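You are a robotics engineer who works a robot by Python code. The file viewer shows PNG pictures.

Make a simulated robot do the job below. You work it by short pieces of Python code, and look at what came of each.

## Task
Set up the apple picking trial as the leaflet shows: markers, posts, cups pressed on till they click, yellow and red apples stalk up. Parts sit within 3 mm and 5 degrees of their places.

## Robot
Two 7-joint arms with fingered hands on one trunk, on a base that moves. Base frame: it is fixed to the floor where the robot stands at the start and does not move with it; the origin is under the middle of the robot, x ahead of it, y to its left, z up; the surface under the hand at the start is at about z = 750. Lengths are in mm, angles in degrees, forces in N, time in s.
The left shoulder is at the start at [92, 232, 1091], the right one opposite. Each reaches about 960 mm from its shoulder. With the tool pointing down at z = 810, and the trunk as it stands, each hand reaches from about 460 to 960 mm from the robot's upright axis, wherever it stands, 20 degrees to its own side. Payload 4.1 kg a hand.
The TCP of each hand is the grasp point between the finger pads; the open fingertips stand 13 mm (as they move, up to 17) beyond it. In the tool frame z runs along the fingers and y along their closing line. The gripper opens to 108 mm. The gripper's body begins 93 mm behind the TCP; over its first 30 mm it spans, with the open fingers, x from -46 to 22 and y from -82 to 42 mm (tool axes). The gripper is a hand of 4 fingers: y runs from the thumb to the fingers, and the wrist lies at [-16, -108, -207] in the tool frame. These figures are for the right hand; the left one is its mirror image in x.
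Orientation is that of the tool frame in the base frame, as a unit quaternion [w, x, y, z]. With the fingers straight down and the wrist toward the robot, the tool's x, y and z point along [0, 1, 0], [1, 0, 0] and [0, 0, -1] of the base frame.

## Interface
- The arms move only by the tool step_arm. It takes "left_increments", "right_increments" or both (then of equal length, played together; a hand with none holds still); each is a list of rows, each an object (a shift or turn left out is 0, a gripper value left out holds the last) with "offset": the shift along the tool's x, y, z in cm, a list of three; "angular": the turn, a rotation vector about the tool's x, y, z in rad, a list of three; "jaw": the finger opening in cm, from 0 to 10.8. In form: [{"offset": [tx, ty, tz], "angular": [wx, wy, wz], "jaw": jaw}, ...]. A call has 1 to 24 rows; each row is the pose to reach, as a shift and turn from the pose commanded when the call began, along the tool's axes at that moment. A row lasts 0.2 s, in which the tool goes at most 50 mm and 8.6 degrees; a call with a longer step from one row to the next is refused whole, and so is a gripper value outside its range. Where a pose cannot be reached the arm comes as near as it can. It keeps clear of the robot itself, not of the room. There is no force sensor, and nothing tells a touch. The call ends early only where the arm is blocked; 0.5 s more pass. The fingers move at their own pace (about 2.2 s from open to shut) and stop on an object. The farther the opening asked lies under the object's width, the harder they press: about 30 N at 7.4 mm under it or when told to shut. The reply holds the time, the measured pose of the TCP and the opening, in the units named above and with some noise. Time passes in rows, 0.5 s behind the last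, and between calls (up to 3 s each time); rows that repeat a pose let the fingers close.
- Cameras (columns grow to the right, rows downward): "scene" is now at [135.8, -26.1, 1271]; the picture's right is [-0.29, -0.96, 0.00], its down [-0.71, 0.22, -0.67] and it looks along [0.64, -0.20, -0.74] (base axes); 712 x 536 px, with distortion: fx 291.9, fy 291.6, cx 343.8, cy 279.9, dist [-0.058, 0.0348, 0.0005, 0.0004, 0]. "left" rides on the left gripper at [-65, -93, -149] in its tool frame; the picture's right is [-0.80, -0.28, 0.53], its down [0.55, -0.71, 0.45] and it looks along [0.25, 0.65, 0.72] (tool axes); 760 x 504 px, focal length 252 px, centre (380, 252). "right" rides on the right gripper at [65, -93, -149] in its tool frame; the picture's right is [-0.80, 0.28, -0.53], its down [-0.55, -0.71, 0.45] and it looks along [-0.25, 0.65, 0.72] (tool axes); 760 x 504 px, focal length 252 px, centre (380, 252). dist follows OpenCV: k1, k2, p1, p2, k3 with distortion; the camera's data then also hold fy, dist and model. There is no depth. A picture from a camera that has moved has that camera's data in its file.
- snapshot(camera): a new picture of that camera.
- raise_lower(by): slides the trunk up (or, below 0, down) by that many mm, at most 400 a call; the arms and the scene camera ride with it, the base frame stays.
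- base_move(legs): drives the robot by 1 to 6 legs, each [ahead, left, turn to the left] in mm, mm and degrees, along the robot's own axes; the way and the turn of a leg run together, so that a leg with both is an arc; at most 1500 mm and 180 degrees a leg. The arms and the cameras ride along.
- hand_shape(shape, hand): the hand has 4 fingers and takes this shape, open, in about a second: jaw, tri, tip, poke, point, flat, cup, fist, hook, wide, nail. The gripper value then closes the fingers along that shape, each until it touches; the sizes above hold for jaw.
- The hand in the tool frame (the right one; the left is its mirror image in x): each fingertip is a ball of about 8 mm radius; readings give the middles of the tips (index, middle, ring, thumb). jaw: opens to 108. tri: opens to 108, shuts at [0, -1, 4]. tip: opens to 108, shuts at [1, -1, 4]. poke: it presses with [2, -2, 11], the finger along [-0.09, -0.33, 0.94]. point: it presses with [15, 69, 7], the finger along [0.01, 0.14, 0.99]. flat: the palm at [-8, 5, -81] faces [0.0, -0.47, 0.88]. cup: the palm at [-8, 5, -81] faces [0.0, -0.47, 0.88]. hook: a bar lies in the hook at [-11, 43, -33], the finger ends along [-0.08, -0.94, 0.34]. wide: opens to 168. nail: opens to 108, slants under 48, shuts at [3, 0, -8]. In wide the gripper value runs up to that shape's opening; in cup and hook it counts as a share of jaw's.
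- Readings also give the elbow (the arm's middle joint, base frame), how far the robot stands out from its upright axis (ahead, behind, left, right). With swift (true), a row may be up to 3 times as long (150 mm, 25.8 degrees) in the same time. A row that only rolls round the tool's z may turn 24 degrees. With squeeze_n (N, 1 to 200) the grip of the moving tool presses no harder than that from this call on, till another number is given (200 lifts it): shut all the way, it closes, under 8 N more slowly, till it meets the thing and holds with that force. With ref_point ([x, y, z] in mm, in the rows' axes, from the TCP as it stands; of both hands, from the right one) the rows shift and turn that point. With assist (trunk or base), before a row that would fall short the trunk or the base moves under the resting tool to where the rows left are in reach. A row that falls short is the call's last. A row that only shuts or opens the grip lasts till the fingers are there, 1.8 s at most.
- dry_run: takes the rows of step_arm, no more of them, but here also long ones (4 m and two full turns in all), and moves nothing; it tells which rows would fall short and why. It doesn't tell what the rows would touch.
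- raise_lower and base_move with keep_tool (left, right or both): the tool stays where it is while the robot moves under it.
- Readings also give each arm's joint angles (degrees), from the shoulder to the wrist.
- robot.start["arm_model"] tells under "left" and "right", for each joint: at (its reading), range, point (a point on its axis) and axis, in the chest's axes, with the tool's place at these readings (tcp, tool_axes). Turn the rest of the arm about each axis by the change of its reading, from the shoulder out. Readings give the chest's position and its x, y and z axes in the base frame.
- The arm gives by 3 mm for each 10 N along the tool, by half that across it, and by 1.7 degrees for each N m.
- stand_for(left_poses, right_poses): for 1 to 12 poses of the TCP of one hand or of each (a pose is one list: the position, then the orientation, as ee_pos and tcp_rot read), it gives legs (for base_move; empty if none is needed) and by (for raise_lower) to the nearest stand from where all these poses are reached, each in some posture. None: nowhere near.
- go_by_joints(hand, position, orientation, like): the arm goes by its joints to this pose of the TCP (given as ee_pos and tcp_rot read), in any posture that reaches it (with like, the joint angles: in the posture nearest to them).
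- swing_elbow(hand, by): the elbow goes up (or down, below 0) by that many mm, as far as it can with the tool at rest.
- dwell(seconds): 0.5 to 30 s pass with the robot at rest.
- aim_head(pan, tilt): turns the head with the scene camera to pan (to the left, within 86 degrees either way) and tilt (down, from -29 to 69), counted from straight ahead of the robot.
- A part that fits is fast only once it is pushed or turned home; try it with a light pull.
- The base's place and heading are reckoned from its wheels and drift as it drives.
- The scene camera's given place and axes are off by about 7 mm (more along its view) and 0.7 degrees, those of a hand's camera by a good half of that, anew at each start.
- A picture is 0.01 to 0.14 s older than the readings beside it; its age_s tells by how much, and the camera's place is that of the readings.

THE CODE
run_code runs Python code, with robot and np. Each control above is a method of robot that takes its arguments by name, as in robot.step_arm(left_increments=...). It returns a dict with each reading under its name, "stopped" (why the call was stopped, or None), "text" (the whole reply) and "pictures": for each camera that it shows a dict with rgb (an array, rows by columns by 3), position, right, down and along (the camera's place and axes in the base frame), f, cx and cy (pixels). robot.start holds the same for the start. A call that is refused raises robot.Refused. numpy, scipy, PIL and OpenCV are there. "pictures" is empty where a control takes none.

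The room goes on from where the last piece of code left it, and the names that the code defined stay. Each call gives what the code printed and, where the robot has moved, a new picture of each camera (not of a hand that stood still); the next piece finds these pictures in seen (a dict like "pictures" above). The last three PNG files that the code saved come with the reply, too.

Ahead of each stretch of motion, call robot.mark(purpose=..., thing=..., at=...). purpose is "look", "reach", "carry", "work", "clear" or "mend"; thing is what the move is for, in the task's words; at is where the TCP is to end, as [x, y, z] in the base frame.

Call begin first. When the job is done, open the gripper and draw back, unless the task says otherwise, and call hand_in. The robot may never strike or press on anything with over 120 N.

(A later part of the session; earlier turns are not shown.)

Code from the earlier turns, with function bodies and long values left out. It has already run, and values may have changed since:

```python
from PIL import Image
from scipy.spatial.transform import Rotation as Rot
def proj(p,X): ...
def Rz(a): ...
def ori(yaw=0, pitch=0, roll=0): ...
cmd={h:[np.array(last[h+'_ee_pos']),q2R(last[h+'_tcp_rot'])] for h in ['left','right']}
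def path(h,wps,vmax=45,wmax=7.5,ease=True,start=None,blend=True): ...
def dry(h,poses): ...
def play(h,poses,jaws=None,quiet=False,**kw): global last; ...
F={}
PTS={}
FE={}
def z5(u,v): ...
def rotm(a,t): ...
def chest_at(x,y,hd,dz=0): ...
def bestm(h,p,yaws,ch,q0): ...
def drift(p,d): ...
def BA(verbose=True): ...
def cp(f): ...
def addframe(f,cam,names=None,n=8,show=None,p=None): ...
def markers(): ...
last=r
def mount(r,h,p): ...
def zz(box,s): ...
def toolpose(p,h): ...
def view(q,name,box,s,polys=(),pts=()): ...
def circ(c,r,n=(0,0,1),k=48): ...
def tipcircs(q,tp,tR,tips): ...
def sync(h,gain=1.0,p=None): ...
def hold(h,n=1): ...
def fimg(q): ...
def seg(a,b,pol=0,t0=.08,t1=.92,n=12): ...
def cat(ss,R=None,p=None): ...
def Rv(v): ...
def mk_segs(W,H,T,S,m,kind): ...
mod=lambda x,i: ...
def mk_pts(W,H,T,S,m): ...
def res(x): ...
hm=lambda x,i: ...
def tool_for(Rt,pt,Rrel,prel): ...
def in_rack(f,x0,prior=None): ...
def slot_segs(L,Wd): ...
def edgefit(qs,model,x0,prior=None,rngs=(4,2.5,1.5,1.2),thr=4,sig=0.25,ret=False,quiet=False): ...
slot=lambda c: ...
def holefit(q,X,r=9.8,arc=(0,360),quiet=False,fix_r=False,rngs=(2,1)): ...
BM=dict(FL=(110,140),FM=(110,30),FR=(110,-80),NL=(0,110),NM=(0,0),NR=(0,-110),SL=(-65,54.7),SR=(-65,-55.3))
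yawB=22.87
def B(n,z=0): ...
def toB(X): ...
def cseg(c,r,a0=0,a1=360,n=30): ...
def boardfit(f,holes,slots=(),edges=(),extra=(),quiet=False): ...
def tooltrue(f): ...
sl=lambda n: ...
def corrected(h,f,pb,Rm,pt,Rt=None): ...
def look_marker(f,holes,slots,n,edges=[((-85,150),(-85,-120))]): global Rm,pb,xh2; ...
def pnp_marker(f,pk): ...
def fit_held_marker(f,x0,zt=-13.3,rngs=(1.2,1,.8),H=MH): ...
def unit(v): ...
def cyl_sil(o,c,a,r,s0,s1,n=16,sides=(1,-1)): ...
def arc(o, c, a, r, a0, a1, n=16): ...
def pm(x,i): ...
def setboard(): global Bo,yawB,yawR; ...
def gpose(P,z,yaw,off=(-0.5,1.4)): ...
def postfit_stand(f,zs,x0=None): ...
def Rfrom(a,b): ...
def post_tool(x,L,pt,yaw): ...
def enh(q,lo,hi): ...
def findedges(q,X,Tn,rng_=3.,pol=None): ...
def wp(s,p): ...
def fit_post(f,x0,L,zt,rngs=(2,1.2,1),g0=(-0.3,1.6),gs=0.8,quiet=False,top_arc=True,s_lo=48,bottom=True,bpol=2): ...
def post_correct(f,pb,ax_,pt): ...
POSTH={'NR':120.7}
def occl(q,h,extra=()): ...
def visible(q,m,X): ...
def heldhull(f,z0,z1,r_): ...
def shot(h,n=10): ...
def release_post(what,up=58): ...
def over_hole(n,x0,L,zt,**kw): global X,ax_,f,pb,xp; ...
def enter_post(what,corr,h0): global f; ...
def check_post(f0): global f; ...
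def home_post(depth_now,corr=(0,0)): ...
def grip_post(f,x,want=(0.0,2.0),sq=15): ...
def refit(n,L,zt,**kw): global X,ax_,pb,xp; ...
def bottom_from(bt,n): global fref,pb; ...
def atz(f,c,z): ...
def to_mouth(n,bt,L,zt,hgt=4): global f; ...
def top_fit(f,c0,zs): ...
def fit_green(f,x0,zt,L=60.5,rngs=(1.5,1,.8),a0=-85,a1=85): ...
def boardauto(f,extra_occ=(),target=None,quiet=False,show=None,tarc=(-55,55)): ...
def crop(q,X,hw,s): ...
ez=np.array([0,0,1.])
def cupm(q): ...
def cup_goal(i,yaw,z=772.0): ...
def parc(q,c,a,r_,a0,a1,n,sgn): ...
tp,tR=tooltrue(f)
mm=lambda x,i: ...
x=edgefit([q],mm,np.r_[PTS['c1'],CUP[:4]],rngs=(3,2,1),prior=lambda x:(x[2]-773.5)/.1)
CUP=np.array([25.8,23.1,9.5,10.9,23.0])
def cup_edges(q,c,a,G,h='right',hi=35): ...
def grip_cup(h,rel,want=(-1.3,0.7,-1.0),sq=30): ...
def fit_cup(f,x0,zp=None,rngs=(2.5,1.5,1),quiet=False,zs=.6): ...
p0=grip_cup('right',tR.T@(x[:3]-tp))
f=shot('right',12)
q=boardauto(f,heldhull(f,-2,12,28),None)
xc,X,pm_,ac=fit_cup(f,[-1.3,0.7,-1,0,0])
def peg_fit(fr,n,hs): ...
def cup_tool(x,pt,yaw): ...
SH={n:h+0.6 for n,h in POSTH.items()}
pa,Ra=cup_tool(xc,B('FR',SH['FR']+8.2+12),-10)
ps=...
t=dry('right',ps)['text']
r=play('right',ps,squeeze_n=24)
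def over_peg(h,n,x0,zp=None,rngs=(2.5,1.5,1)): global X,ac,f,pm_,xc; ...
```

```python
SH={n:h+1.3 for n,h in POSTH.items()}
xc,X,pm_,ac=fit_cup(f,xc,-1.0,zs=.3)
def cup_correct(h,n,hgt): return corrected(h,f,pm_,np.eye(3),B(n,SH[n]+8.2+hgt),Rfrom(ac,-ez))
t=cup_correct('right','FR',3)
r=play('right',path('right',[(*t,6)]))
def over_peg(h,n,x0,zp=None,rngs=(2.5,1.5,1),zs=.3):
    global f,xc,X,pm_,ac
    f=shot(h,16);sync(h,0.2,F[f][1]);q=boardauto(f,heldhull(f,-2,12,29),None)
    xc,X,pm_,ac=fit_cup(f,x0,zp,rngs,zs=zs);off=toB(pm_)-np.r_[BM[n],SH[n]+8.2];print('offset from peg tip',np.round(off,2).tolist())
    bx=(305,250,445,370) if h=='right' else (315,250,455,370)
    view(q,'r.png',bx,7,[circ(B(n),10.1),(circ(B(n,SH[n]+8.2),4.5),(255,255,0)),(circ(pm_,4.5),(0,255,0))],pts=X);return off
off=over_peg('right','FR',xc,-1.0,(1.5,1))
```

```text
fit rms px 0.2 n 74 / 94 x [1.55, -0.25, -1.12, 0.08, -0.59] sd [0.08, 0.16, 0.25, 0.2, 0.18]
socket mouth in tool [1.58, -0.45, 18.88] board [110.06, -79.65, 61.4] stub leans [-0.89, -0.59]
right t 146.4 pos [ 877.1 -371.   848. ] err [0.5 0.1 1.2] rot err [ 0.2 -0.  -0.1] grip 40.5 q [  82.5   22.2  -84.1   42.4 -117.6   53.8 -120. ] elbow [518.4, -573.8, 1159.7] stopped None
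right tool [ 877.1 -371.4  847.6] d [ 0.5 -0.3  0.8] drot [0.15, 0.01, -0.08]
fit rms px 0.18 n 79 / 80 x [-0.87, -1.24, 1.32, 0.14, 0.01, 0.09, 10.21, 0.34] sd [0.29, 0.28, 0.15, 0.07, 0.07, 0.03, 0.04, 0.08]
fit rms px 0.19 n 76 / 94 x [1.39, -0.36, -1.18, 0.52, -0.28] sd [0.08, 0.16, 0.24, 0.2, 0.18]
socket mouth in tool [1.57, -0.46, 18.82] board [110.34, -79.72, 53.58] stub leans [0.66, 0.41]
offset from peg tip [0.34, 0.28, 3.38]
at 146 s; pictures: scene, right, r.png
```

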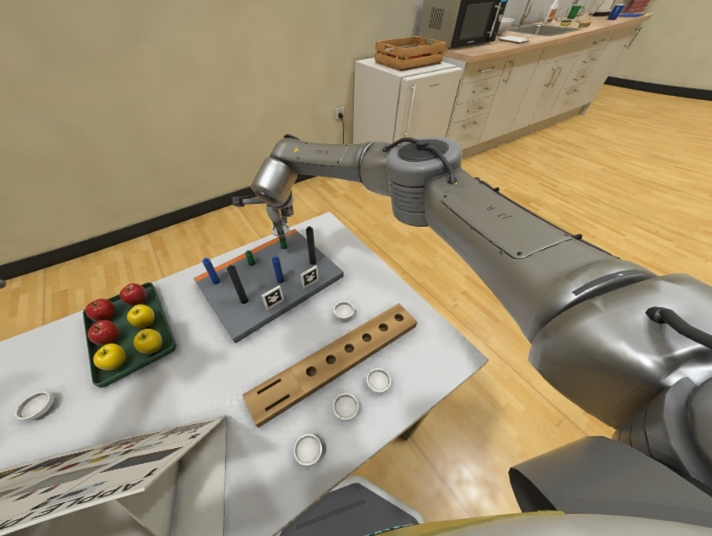

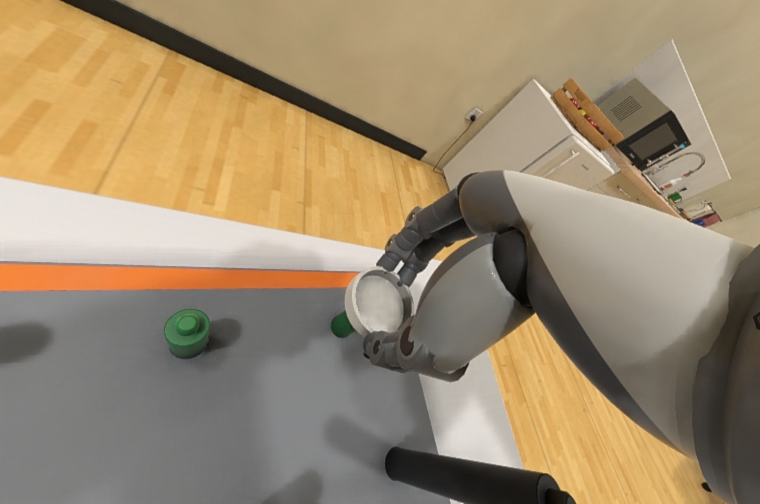

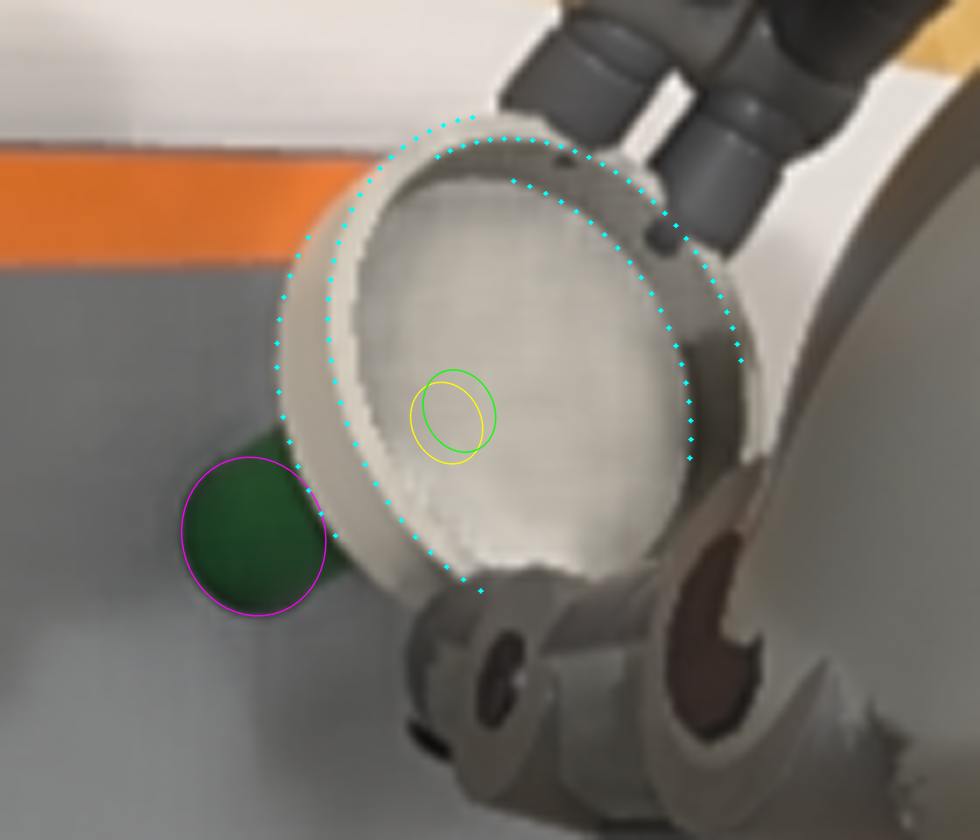

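```python
robot.mark(purpose='work',thing='first cup pressed onto its post',at=(cmd['right'][0]-[0,0,12]).tolist())
p0=cmd['right'][0]-Rz(yawB)@np.r_[off[:2],0];R0=cmd['right'][1]
r=play('right',[(p0-[0,0,z],R0) for z in (1,2.5,4.5,7.5,10.5,13)]);print(r['right_fingertips'])
off=over_peg('right','FR',xc,-1.0,(1.5,1),zs=1);print(tooltrue(f)[0],cmd['right'][0])
```

```text
right t 148.1 pos [ 876.9 -370.4  838.6] err [0.4 1.2 4.7] rot err [ 0.2 -0.  -0.1] grip 40.3 q [  81.8   21.2  -84.2   40.8 -117.7   52.8 -120.5] elbow [516.4, -568.6, 1151.8] stopped None
[[9.7, 28.4, 5.0], [-8.7, 27.2, 4.4], [-26.9, -4.2, -70.7], [-3.5, -30.1, 2.6]]
right tool [ 877.2 -372.3  838.4] d [ 0.6 -0.8  4.5] drot [0.12, -0.02, -0.08]
fit rms px 0.13 n 76 / 80 x [-1.38, -2.02, 1.26, 0.1, 0.02, 0.12, 10.23, 0.28] sd [0.28, 0.27, 0.14, 0.07, 0.07, 0.03, 0.04, 0.07]
fit rms px 0.2 n 79 / 94 x [1.75, -0.55, -2.16, 1.02, -0.57] sd [0.12, 0.25, 0.37, 0.21, 0.2]
socket mouth in tool [2.11, -0.75, 17.84] board [110.93, -79.37, 45.42] stub leans [0.75, 1.01]
offset from peg tip [0.93, 0.63, -4.78]
[ 878.4 -370.7  837.3] [ 876.7 -371.7  834.8]
at 148 s; pictures: scene, right, r.png
```

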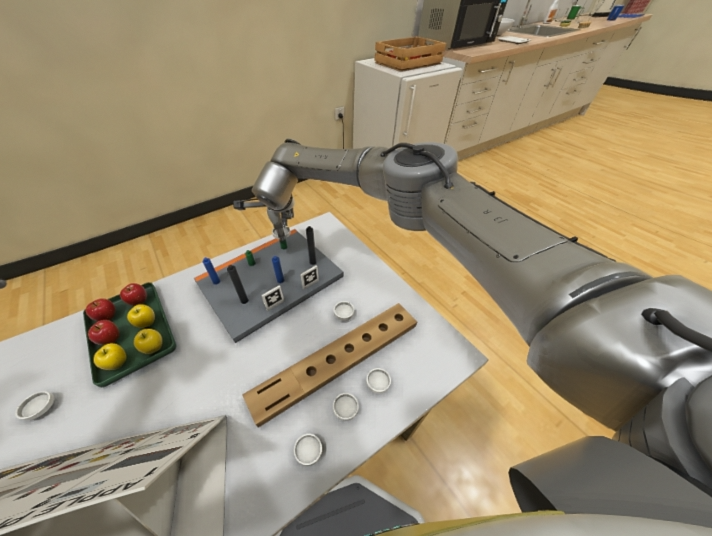

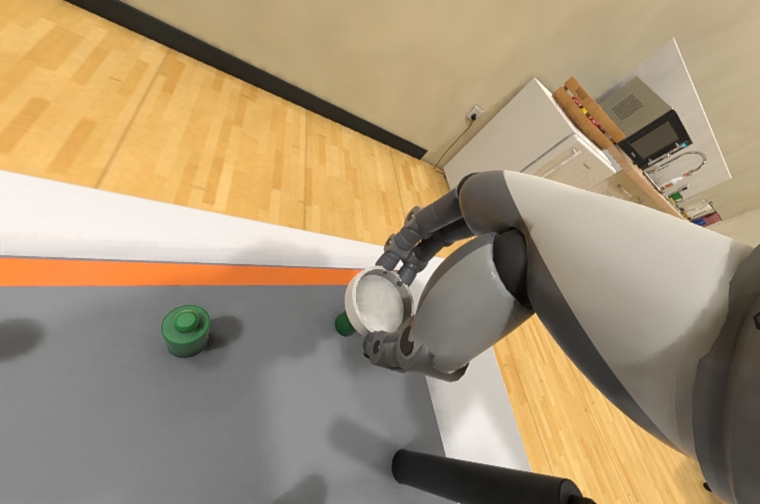

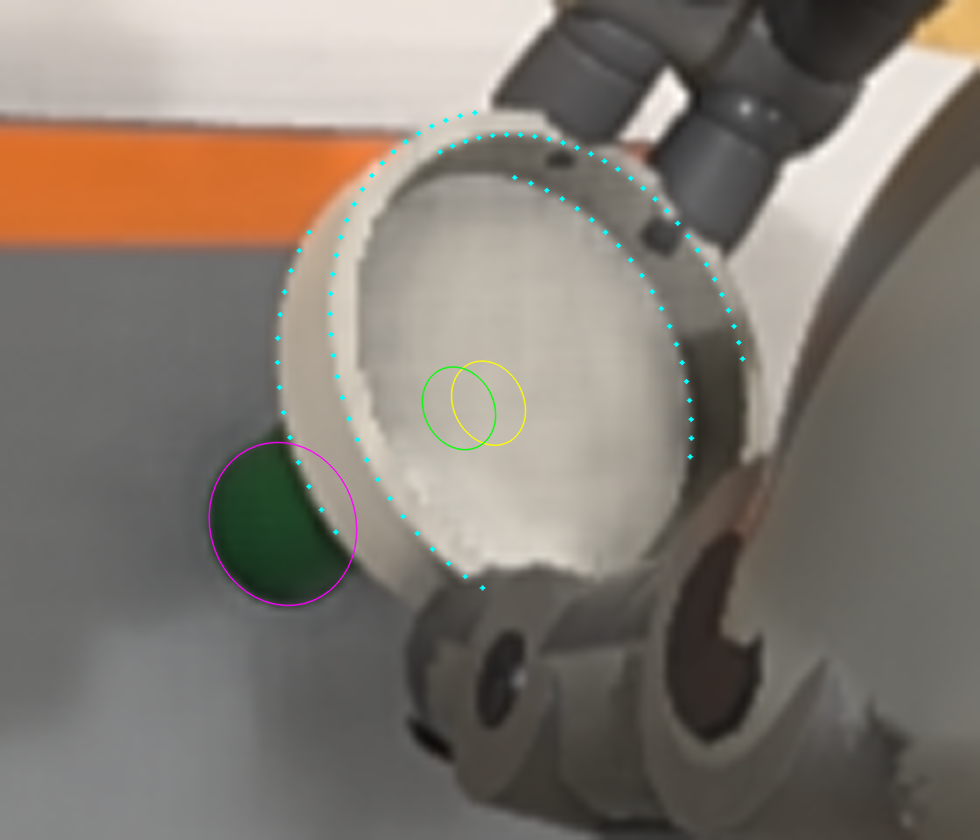

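```python
p0=cmd['right'][0].copy();R0=cmd['right'][1];bk=Rz(yawB)@[-0.12,-0.08,0]
r=play('right',[(p0-[0,0,z]+bk*z,R0) for z in (2,4,6,7)],squeeze_n=30);print(r['right_fingertips'])
off=over_peg('right','FR',xc,-2.0,(1.5,1),zs=1.5);print(tooltrue(f)[0],cmd['right'][0])
```

```text
right t 149.4 pos [ 876.9 -371.6  837.1] err [0.8 1.  9.3] rot err [ 0.2 -0.4  0.1] grip 38.4 q [  81.5   20.9  -84.2   40.  -117.7   52.4 -120.8] elbow [515.9, -566.4, 1147.8] stopped None
[[9.7, 28.4, 5.0], [-8.7, 27.2, 4.4], [-26.9, -4.2, -70.7], [-3.5, -29.1, 3.3]]
right tool [ 877.  -371.1  836.7] d [0.9 1.4 8.9] drot [0.2, -0.24, -0.05]
fit rms px 0.16 n 73 / 80 x [-1.34, -0.9, 1.02, 0.16, -0.0, 0.1, 10.23, 0.25] sd [0.27, 0.26, 0.14, 0.07, 0.07, 0.03, 0.04, 0.08]
fit rms px 0.19 n 81 / 94 x [1.99, -0.62, -3.18, -0.4, -0.96] sd [0.12, 0.25, 0.38, 0.21, 0.21]
socket mouth in tool [1.85, -0.96, 16.81] board [110.37, -79.45, 45.02] stub leans [-0.15, -0.01]
offset from peg tip [0.37, 0.55, -5.18]
[ 878.2 -370.8  835.9] [ 876.3 -372.3  829.6]
at 149 s; pictures: scene, r.png
```

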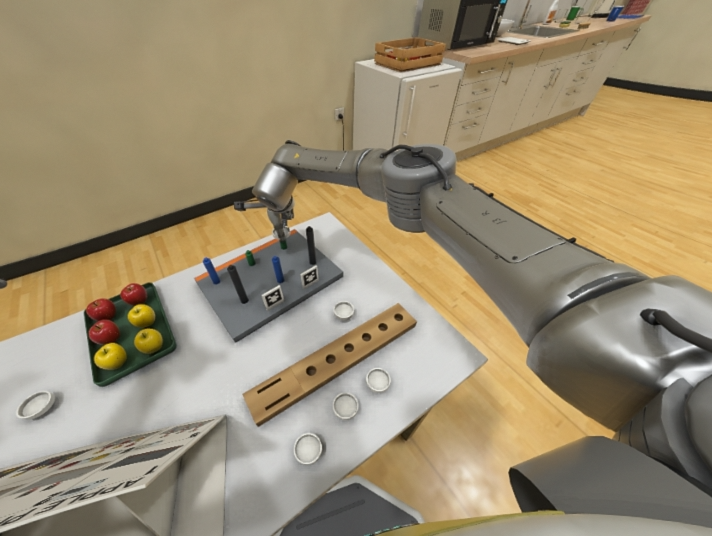

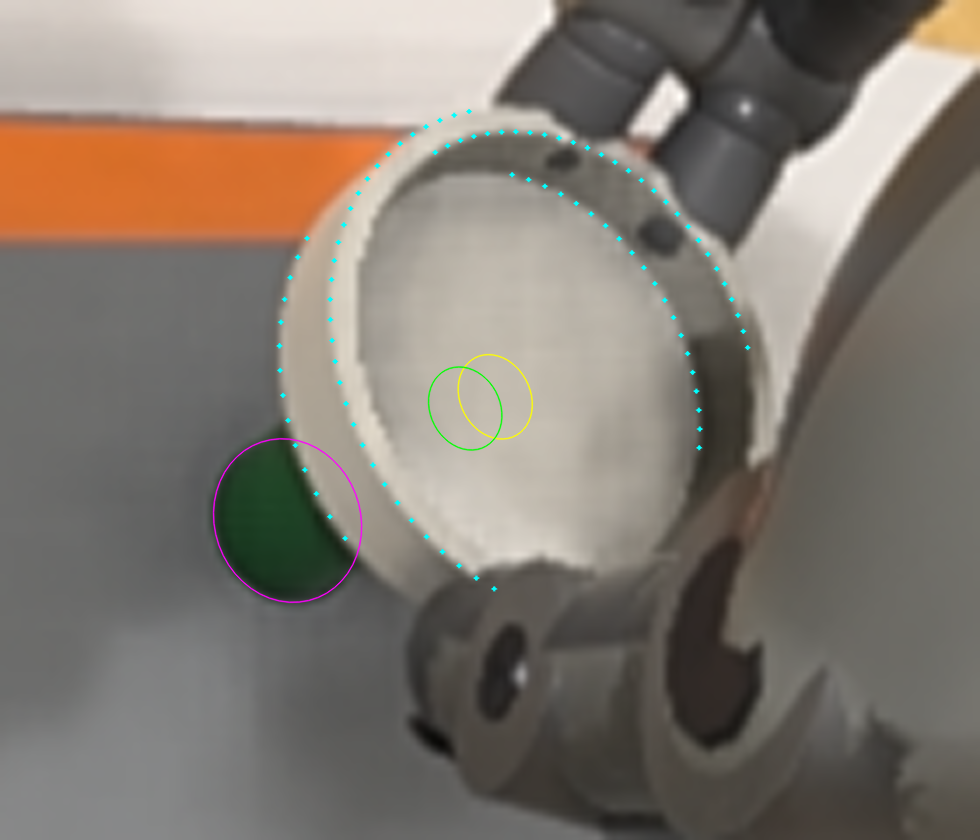

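```python
import inspect
print(CUP)
f=shot('right',16);fs=shot('scene',16)
q=cp(f)
view(q,'a.png',(280,220,480,400),5)
Image.fromarray(F[f][1]['rgb']).resize((1520,1008),Image.BICUBIC).save('b.png')
qs=cp(fs);u=proj(qs,B('FR',50))[0].astype(int);print(u)
view(qs,'c.png',(u[0]-60,u[1]-50,u[0]+60,u[1]+50),8)
```

```text
[25.8 23.1  9.5 10.9 23. ]
[281 234]
at 149 s; pictures: a.png, b.png, c.png
```

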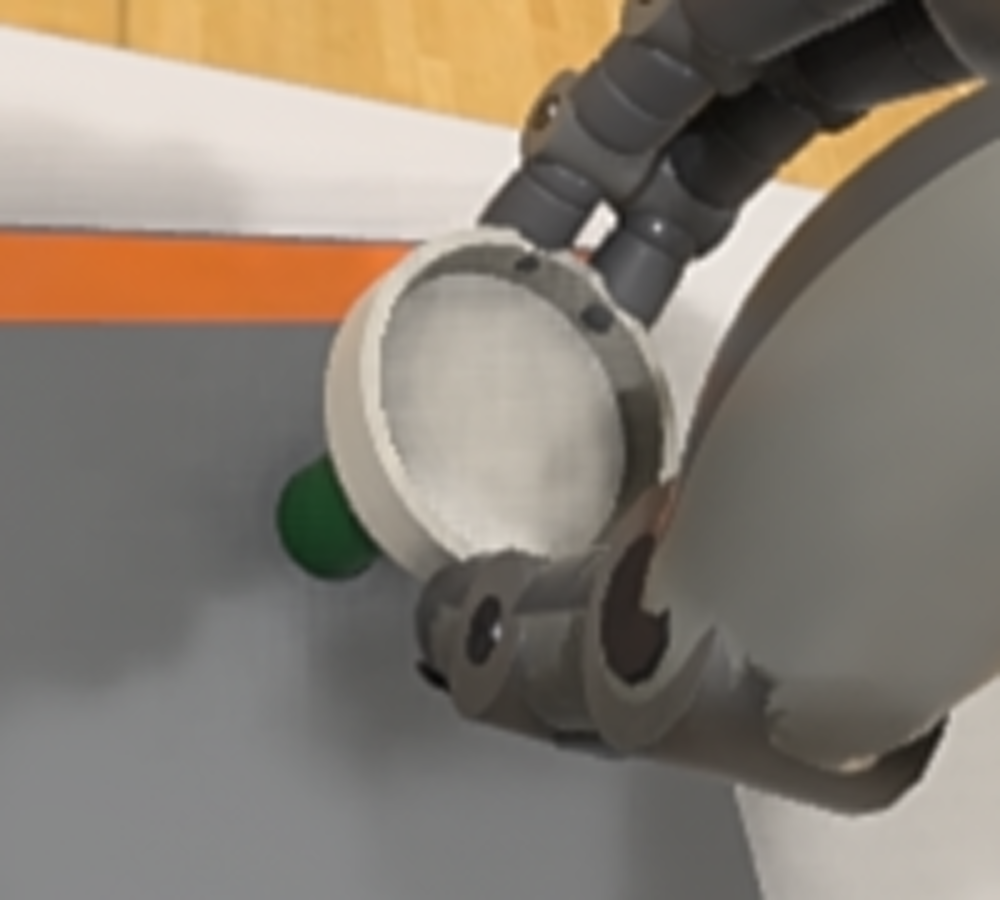

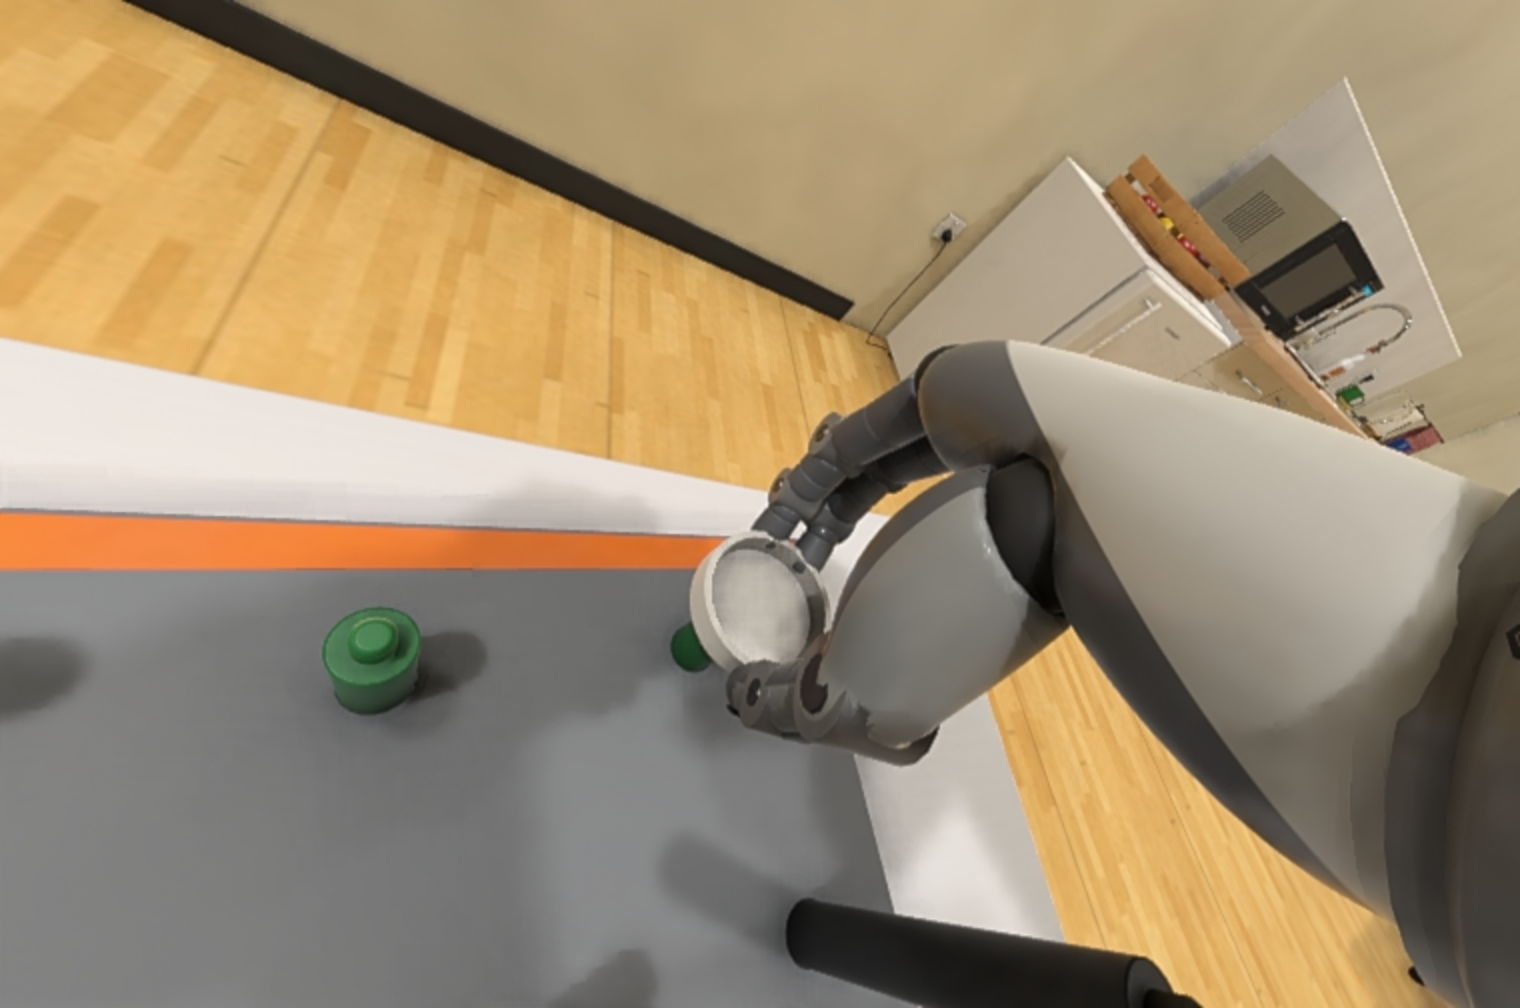

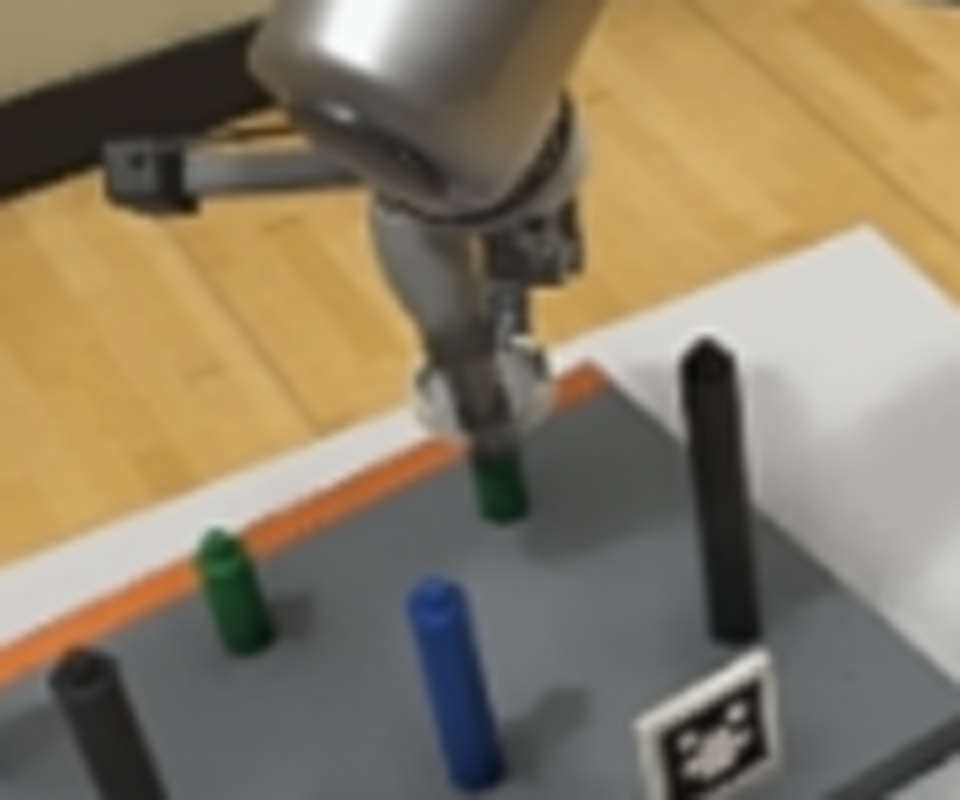

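```python
fl0=shot('left',32);ql=cp(fl0);u=proj(ql,B('FR',45))[0].astype(int);print(u,ql['position'])
view(ql,'a.png',(u[0]-40,u[1]-40,u[0]+40,u[1]+40),12)
Image.fromarray(F[fl0][1]['rgb']).resize((1520,1008),Image.BICUBIC).save('b.png')
print(list(F.keys()))
```

```text
[601  60] [ 459.7   16.8 1194.9]
['s0', 'r0', 'l0', 's1', 'r1', 'l1', 's2', 'r2', 'l2', 'r3', 's3', 'r4', 'r5', 'r6', 'r7', 'r8', 'r9', 'r10', 'r11', 'r12', 'r13', 'r14', 'r15', 'r16', 'r17', 'r18', 'r19', 'r20', 's20', 'r21', 'r22', 'r23', 'r24', 'r25', 'r26', 'r27', 'r28', 'r29', 'r30', 'r31', 'r32', 'r33', 'r34', 'r35', 'r36', 'r37', 'r38', 'r39', 'r40', 'r41', 'r42', 'r43', 'r44', 'r45', 'r46', 'r47', 'r48', 'r49', 'r50', 'r51', 'r52', 'r53', 'r54', 'r55', 'r56', 's57', 'l58']
at 149 s; pictures: a.png, b.png
```

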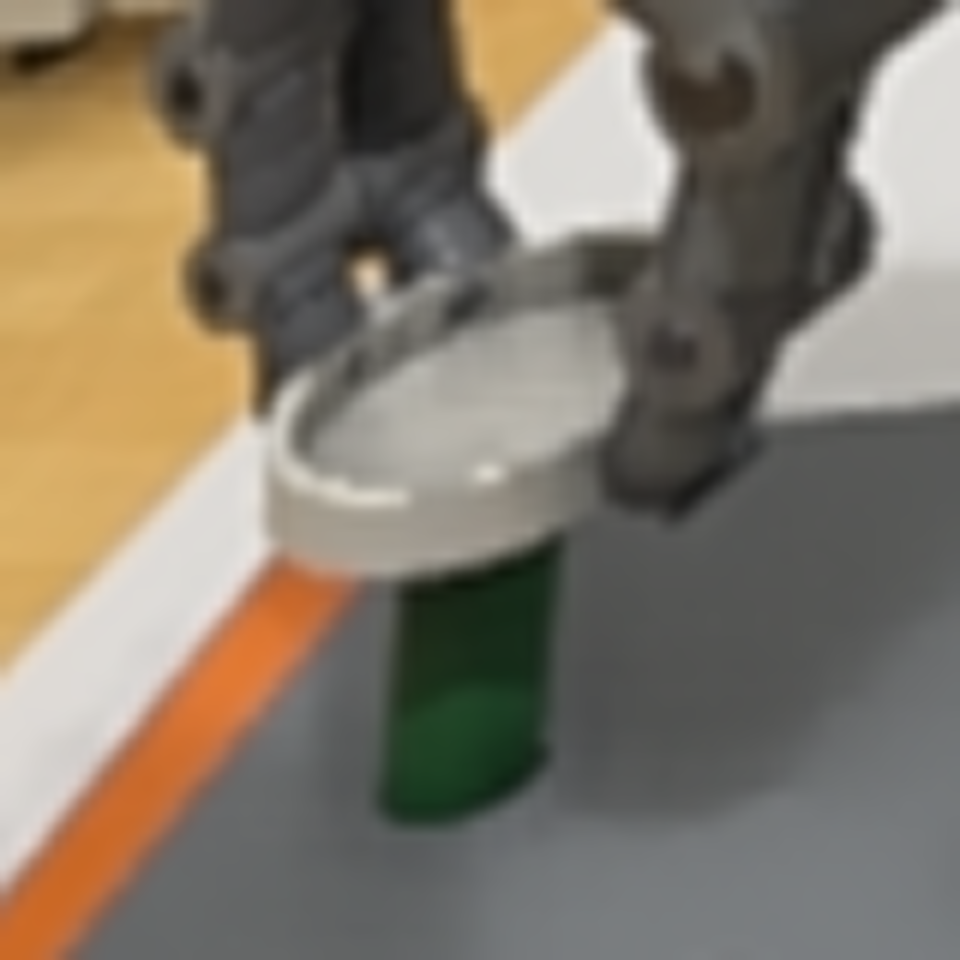

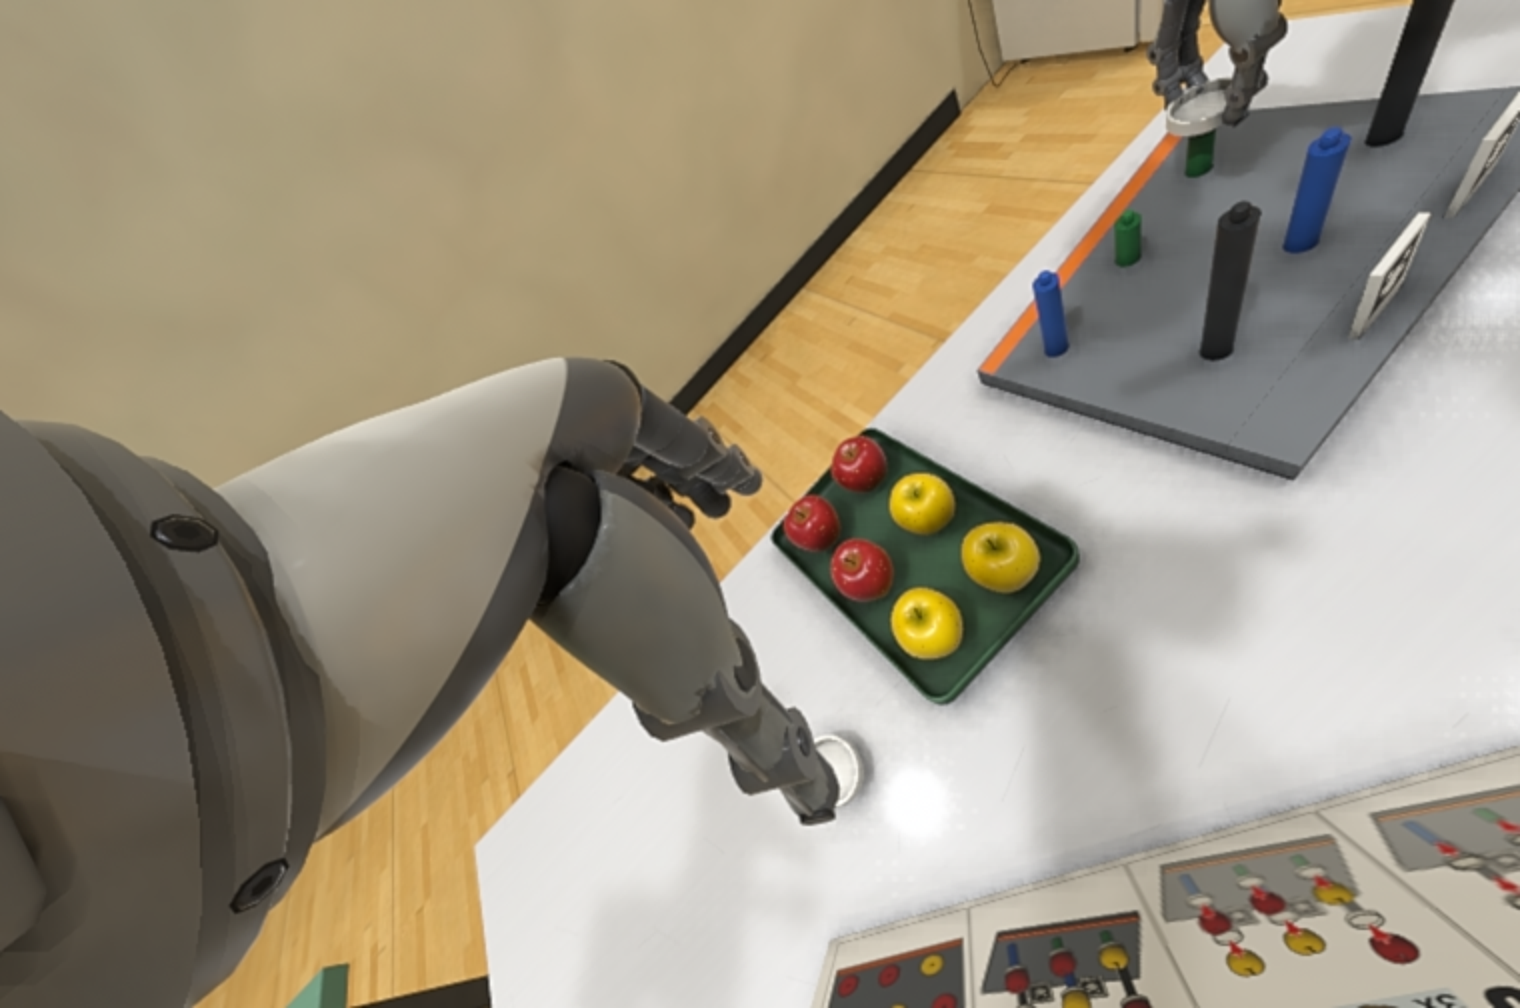

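```python
for k in ['r51','r52','r53','r54','r55','r56']:
    tp,tR=tooltrue(k);tp0,tR0=toolpose(F[k][1],'right')
    print(k,np.round(tp,2).tolist(),np.round(tp0,2).tolist(),np.round(np.degrees(Rot.from_matrix(tR@cmd['right'][1].T).as_rotvec()),2).tolist(), k in FE)
print(t if 't' in globals() else None, cmd['right'][0].tolist(), np.round(B('FR'),2).tolist())
print(np.round(xc,2).tolist())
print({k:v for k,v in last.items() if k.startswith('right')})
```

```text
r51 [826.53, -556.91, 827.23] [826.49, -557.68, 827.16] [-0.42, 0.8, 9.97] True
r52 [877.77, -370.34, 854.37] [876.59, -370.3, 854.92] [-1.24, 0.72, -0.14] True
r53 [877.85, -370.67, 846.46] [877.09, -371.43, 847.58] [-0.09, 0.06, -0.14] True
r54 [878.44, -370.71, 837.32] [877.17, -372.33, 838.42] [-0.04, 0.01, -0.17] True
r55 [878.17, -370.79, 835.9] [876.97, -371.15, 836.7] [-0.0, -0.19, -0.14] True
r56 [876.97, -371.15, 836.7] [876.97, -371.15, 836.7] [0.16, -0.19, -0.04] False
(array([ 876.6, -371.1,  846.8]), array([[ 0.2,  1. ,  0. ],
       [ 1. , -0.2,  0. ],
       [ 0. ,  0. , -1. ]])) [876.2690244914484, -372.2815468600435, 829.6013666985307] [877.68, -369.41, 774.07]
[1.99, -0.62, -3.18, -0.4, -0.96]
{'right_ee_pos': [876.9, -371.6, 837.1], 'right_tcp_rot': [0.004, 0.766, 0.643, 0.009], 'right_grip_width': 38.4, 'right_shape': 'tri', 'right_fingertips': [[9.7, 28.4, 5.0], [-8.7, 27.2, 4.4], [-26.9, -4.2, -70.7], [-3.5, -29.1, 3.3]], 'right_joint angles': [81.5, 20.9, -84.2, 40.0, -117.7, 52.4, -120.8], 'right_elbow': [515.9, -566.4, 1147.8], "right joints allow a turn about the tool's z of": [30.0, -30.0]}
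at 149 s; pictures: none, as the robot has not moved
```

```python
h='right';R0=cmd[h][1].copy();pp=np.array([876.7,-371.2,845.0])
robot.mark(purpose='work',thing='cup on the far right post (light pull)',at=pp.tolist())
play(h,path(h,[(pp,R0,5)]))
fl1=shot('left',32);f=shot('right',12)
ims=[view(cp(k),None,(561,20,641,100),9) for k in (fl0,fl1)]
Image.fromarray(np.hstack(ims)).save('a.png')
print(toolpose(F[f][1],'right')[0].tolist())
xc,X,pm_,ac=fit_cup(f,xc)
```

```text
right t 150.9 pos [ 876.5 -369.6  843. ] err [-0.2  1.6 -2. ] rot err [ 0.1  0.  -0.2] grip 38.7 q [  82.3   21.8  -84.4   41.9 -117.6   53.4 -120. ] elbow [516.9, -570.4, 1157.0] stopped None
[877.2684186691941, -372.1604168873986, 843.3395001270424]
fit rms px 0.15 n 79 / 94 x [2.19, -0.74, -2.04, -0.39, -0.61] sd [0.12, 0.26, 0.41, 0.22, 0.21]
socket mouth in tool [2.06, -0.95, 17.96] board [109.09, -80.16, 51.31] stub leans [-0.05, -0.06]
at 151 s; pictures: scene, right, a.png
```

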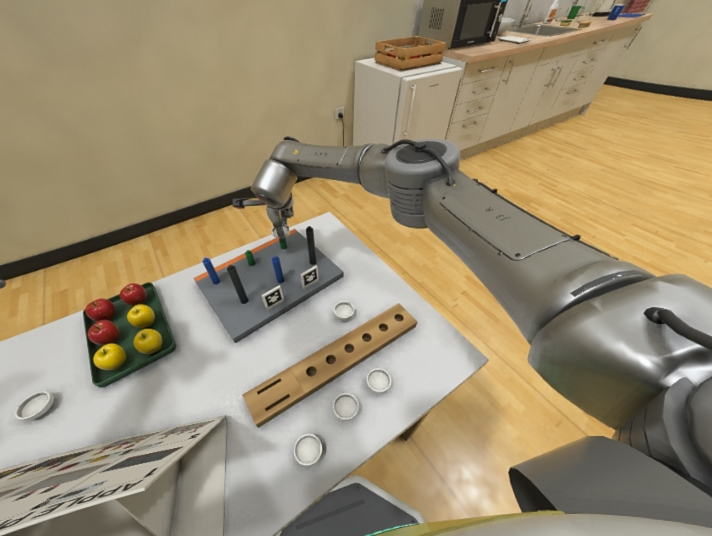

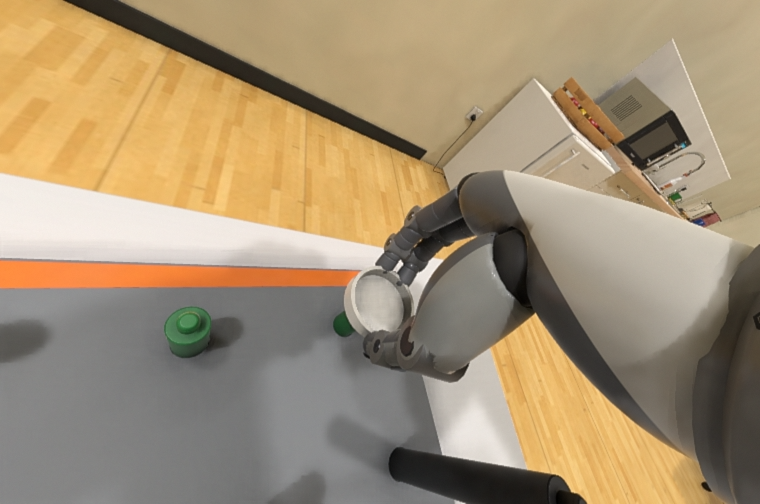

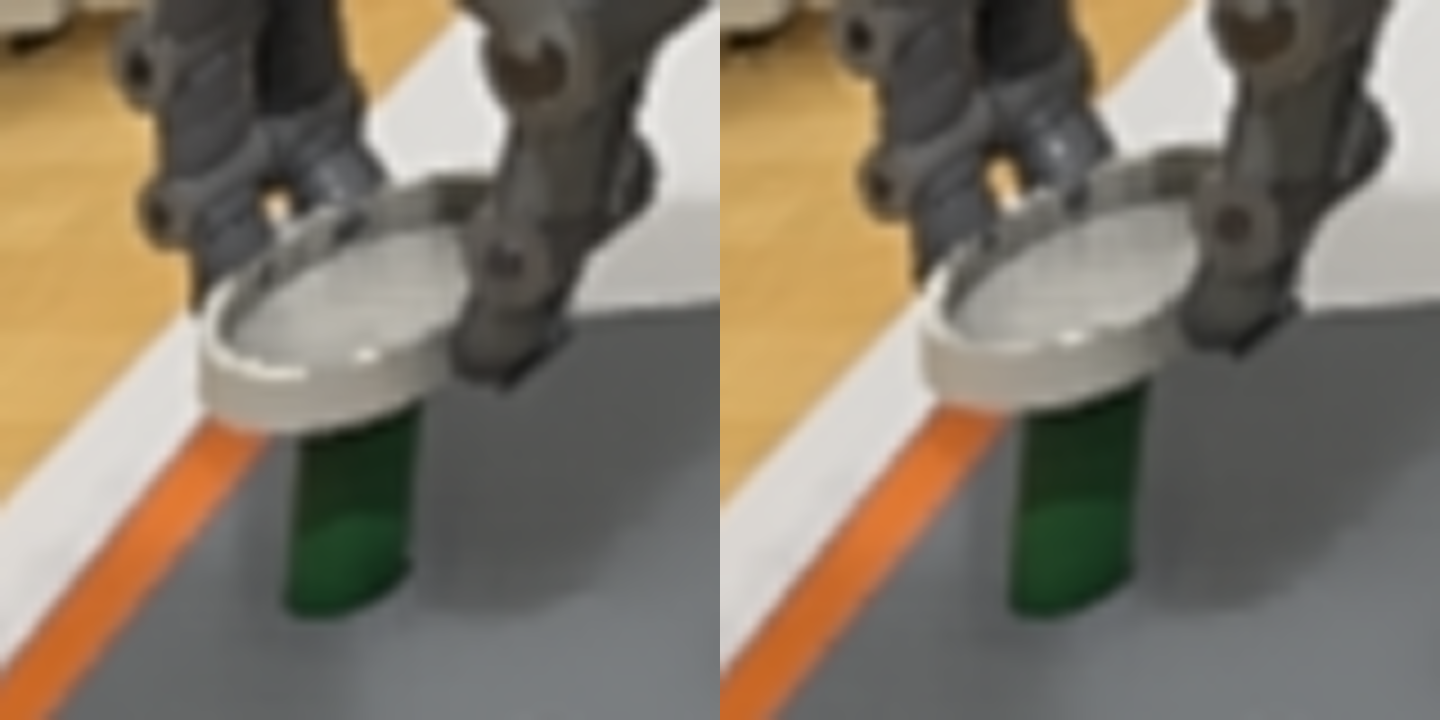

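```python
ql=boardauto(fl1,[np.vstack([circ(B('FR',40),45,k=16),circ(B('FR',200),80,k=16)])],None,show='b.png')
FE[fl0]=FE[fl1].copy()
def gam(q,g=0.5):
    q=dict(q);q['rgb']=(255*(q['rgb']/255.)**g).astype(np.uint8);return q
ims=[]
for k,zr in ((fl0,65),(fl1,70.5)):
    q=gam(cp(k))
    ims.append(np.vstack([view(q,None,(580,45,620,92),12),view(q,None,(580,45,620,92),12,[circ(B('FR',42),10),circ(B('FR',0),10),(circ(B('FR',zr),25.8),(0,255,255)),(circ(B('FR',zr-11),25.8),(0,255,255))])]))
Image.fromarray(np.hstack(ims)).save('a.png')
```

```text
fit rms px 0.1 n 141 / 142 x [0.15, -0.28, 0.66, -0.11, -0.03, -0.05, 9.83, 0.24] sd [0.48, 0.37, 0.6, 0.04, 0.05, 0.03, 0.07, 0.1]
at 151 s; pictures: b.png, a.png
```

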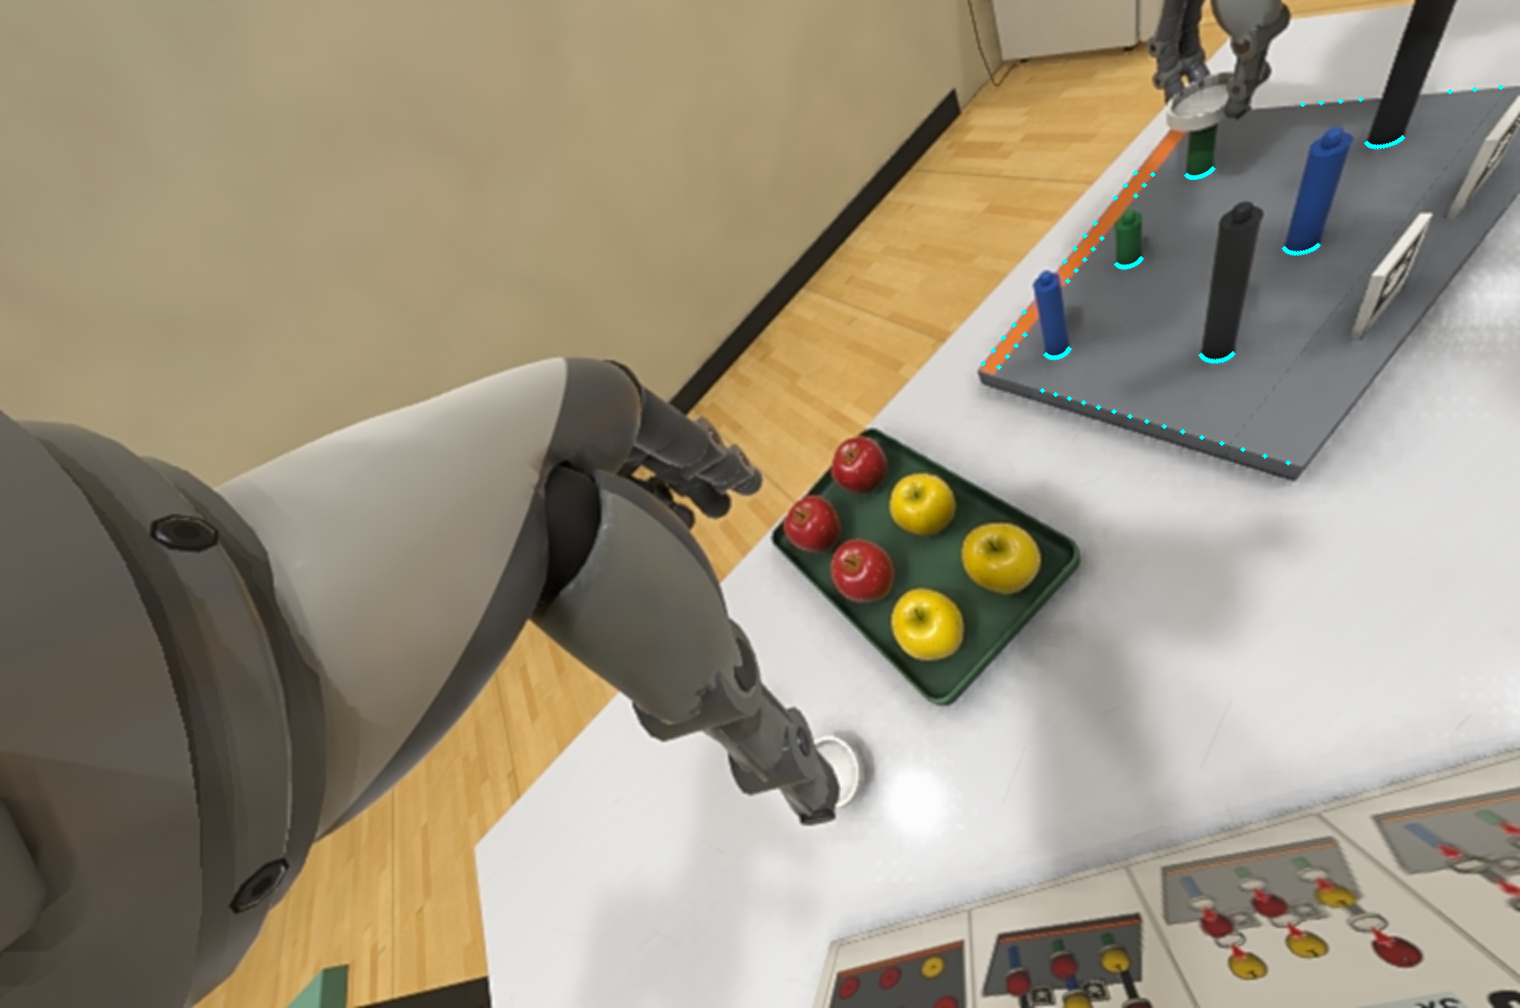

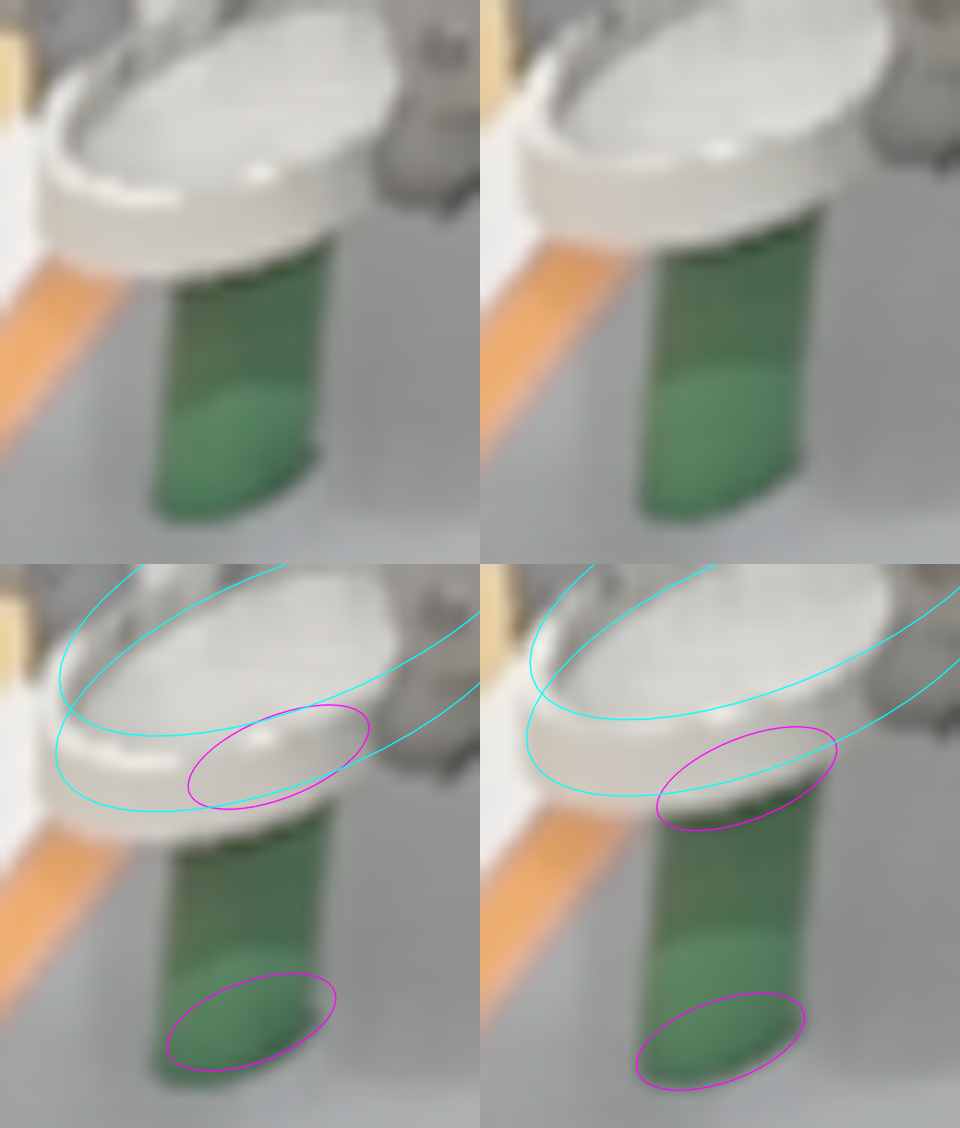

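```python
fr1=f
qr=boardauto(fr1,heldhull(fr1,-2,12,29),None)
xc,X,pm_,ac=fit_cup(fr1,xc)
```

```text
fit rms px 0.16 n 76 / 80 x [-0.58, -2.21, 1.41, 0.09, 0.01, 0.14, 10.21, 0.29] sd [0.28, 0.27, 0.15, 0.06, 0.07, 0.03, 0.04, 0.07]
fit rms px 0.15 n 79 / 94 x [2.19, -0.74, -2.04, -0.39, -0.61] sd [0.12, 0.26, 0.41, 0.22, 0.21]
socket mouth in tool [2.06, -0.95, 17.96] board [110.19, -78.68, 50.03] stub leans [-0.07, -0.15]
at 151 s; pictures: none, as the robot has not moved
```

```python
ql=cp(fl1);qr=cp(fr1)
def mj(x,i):
    c=x[:3];a=unit([np.tan(np.radians(x[3])),np.tan(np.radians(x[4])),1]);G=[x[5],x[6],x[7],x[8],x[6]-.1]
    if i==0: return cup_edges(qr,c,a,G,'right')
    return cat([parc(ql,c-a*G[3],a,G[0],-85,25,24,0),parc(ql,c-a*G[2],a,G[4],150,225,12,-1),parc(ql,c,a,G[1],150,235,12,1)])
c0_=pm_-ac*20
x0=np.r_[c0_-[0,0,2],0,0,25.8,23.1,9.5,10.9]
xj=edgefit([qr,ql],mj,x0,rngs=(2.5,1.5,1),prior=lambda x:np.r_[x[3:5]/.5])
print(np.round(toB(xj[:3])-np.r_[BM['FR'],0],2).tolist())
Image.fromarray(np.hstack([view(ql,None,(575,30,630,90),12,pts=mj(xj,1)[0]),view(qr,None,(320,255,440,345),8,pts=mj(xj,0)[0])])).save('a.png')
```

```text
fit rms px 0.23 n 121 / 142 x [877.64, -368.18, 843.47, -0.31, 0.68, 25.55, 23.04, 9.29, 11.49] sd [0.12, 0.15, 0.2, 0.21, 0.23, 0.12, 0.1, 0.11, 0.12]
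[0.44, 1.14, 69.4]
at 151 s; pictures: a.png
```

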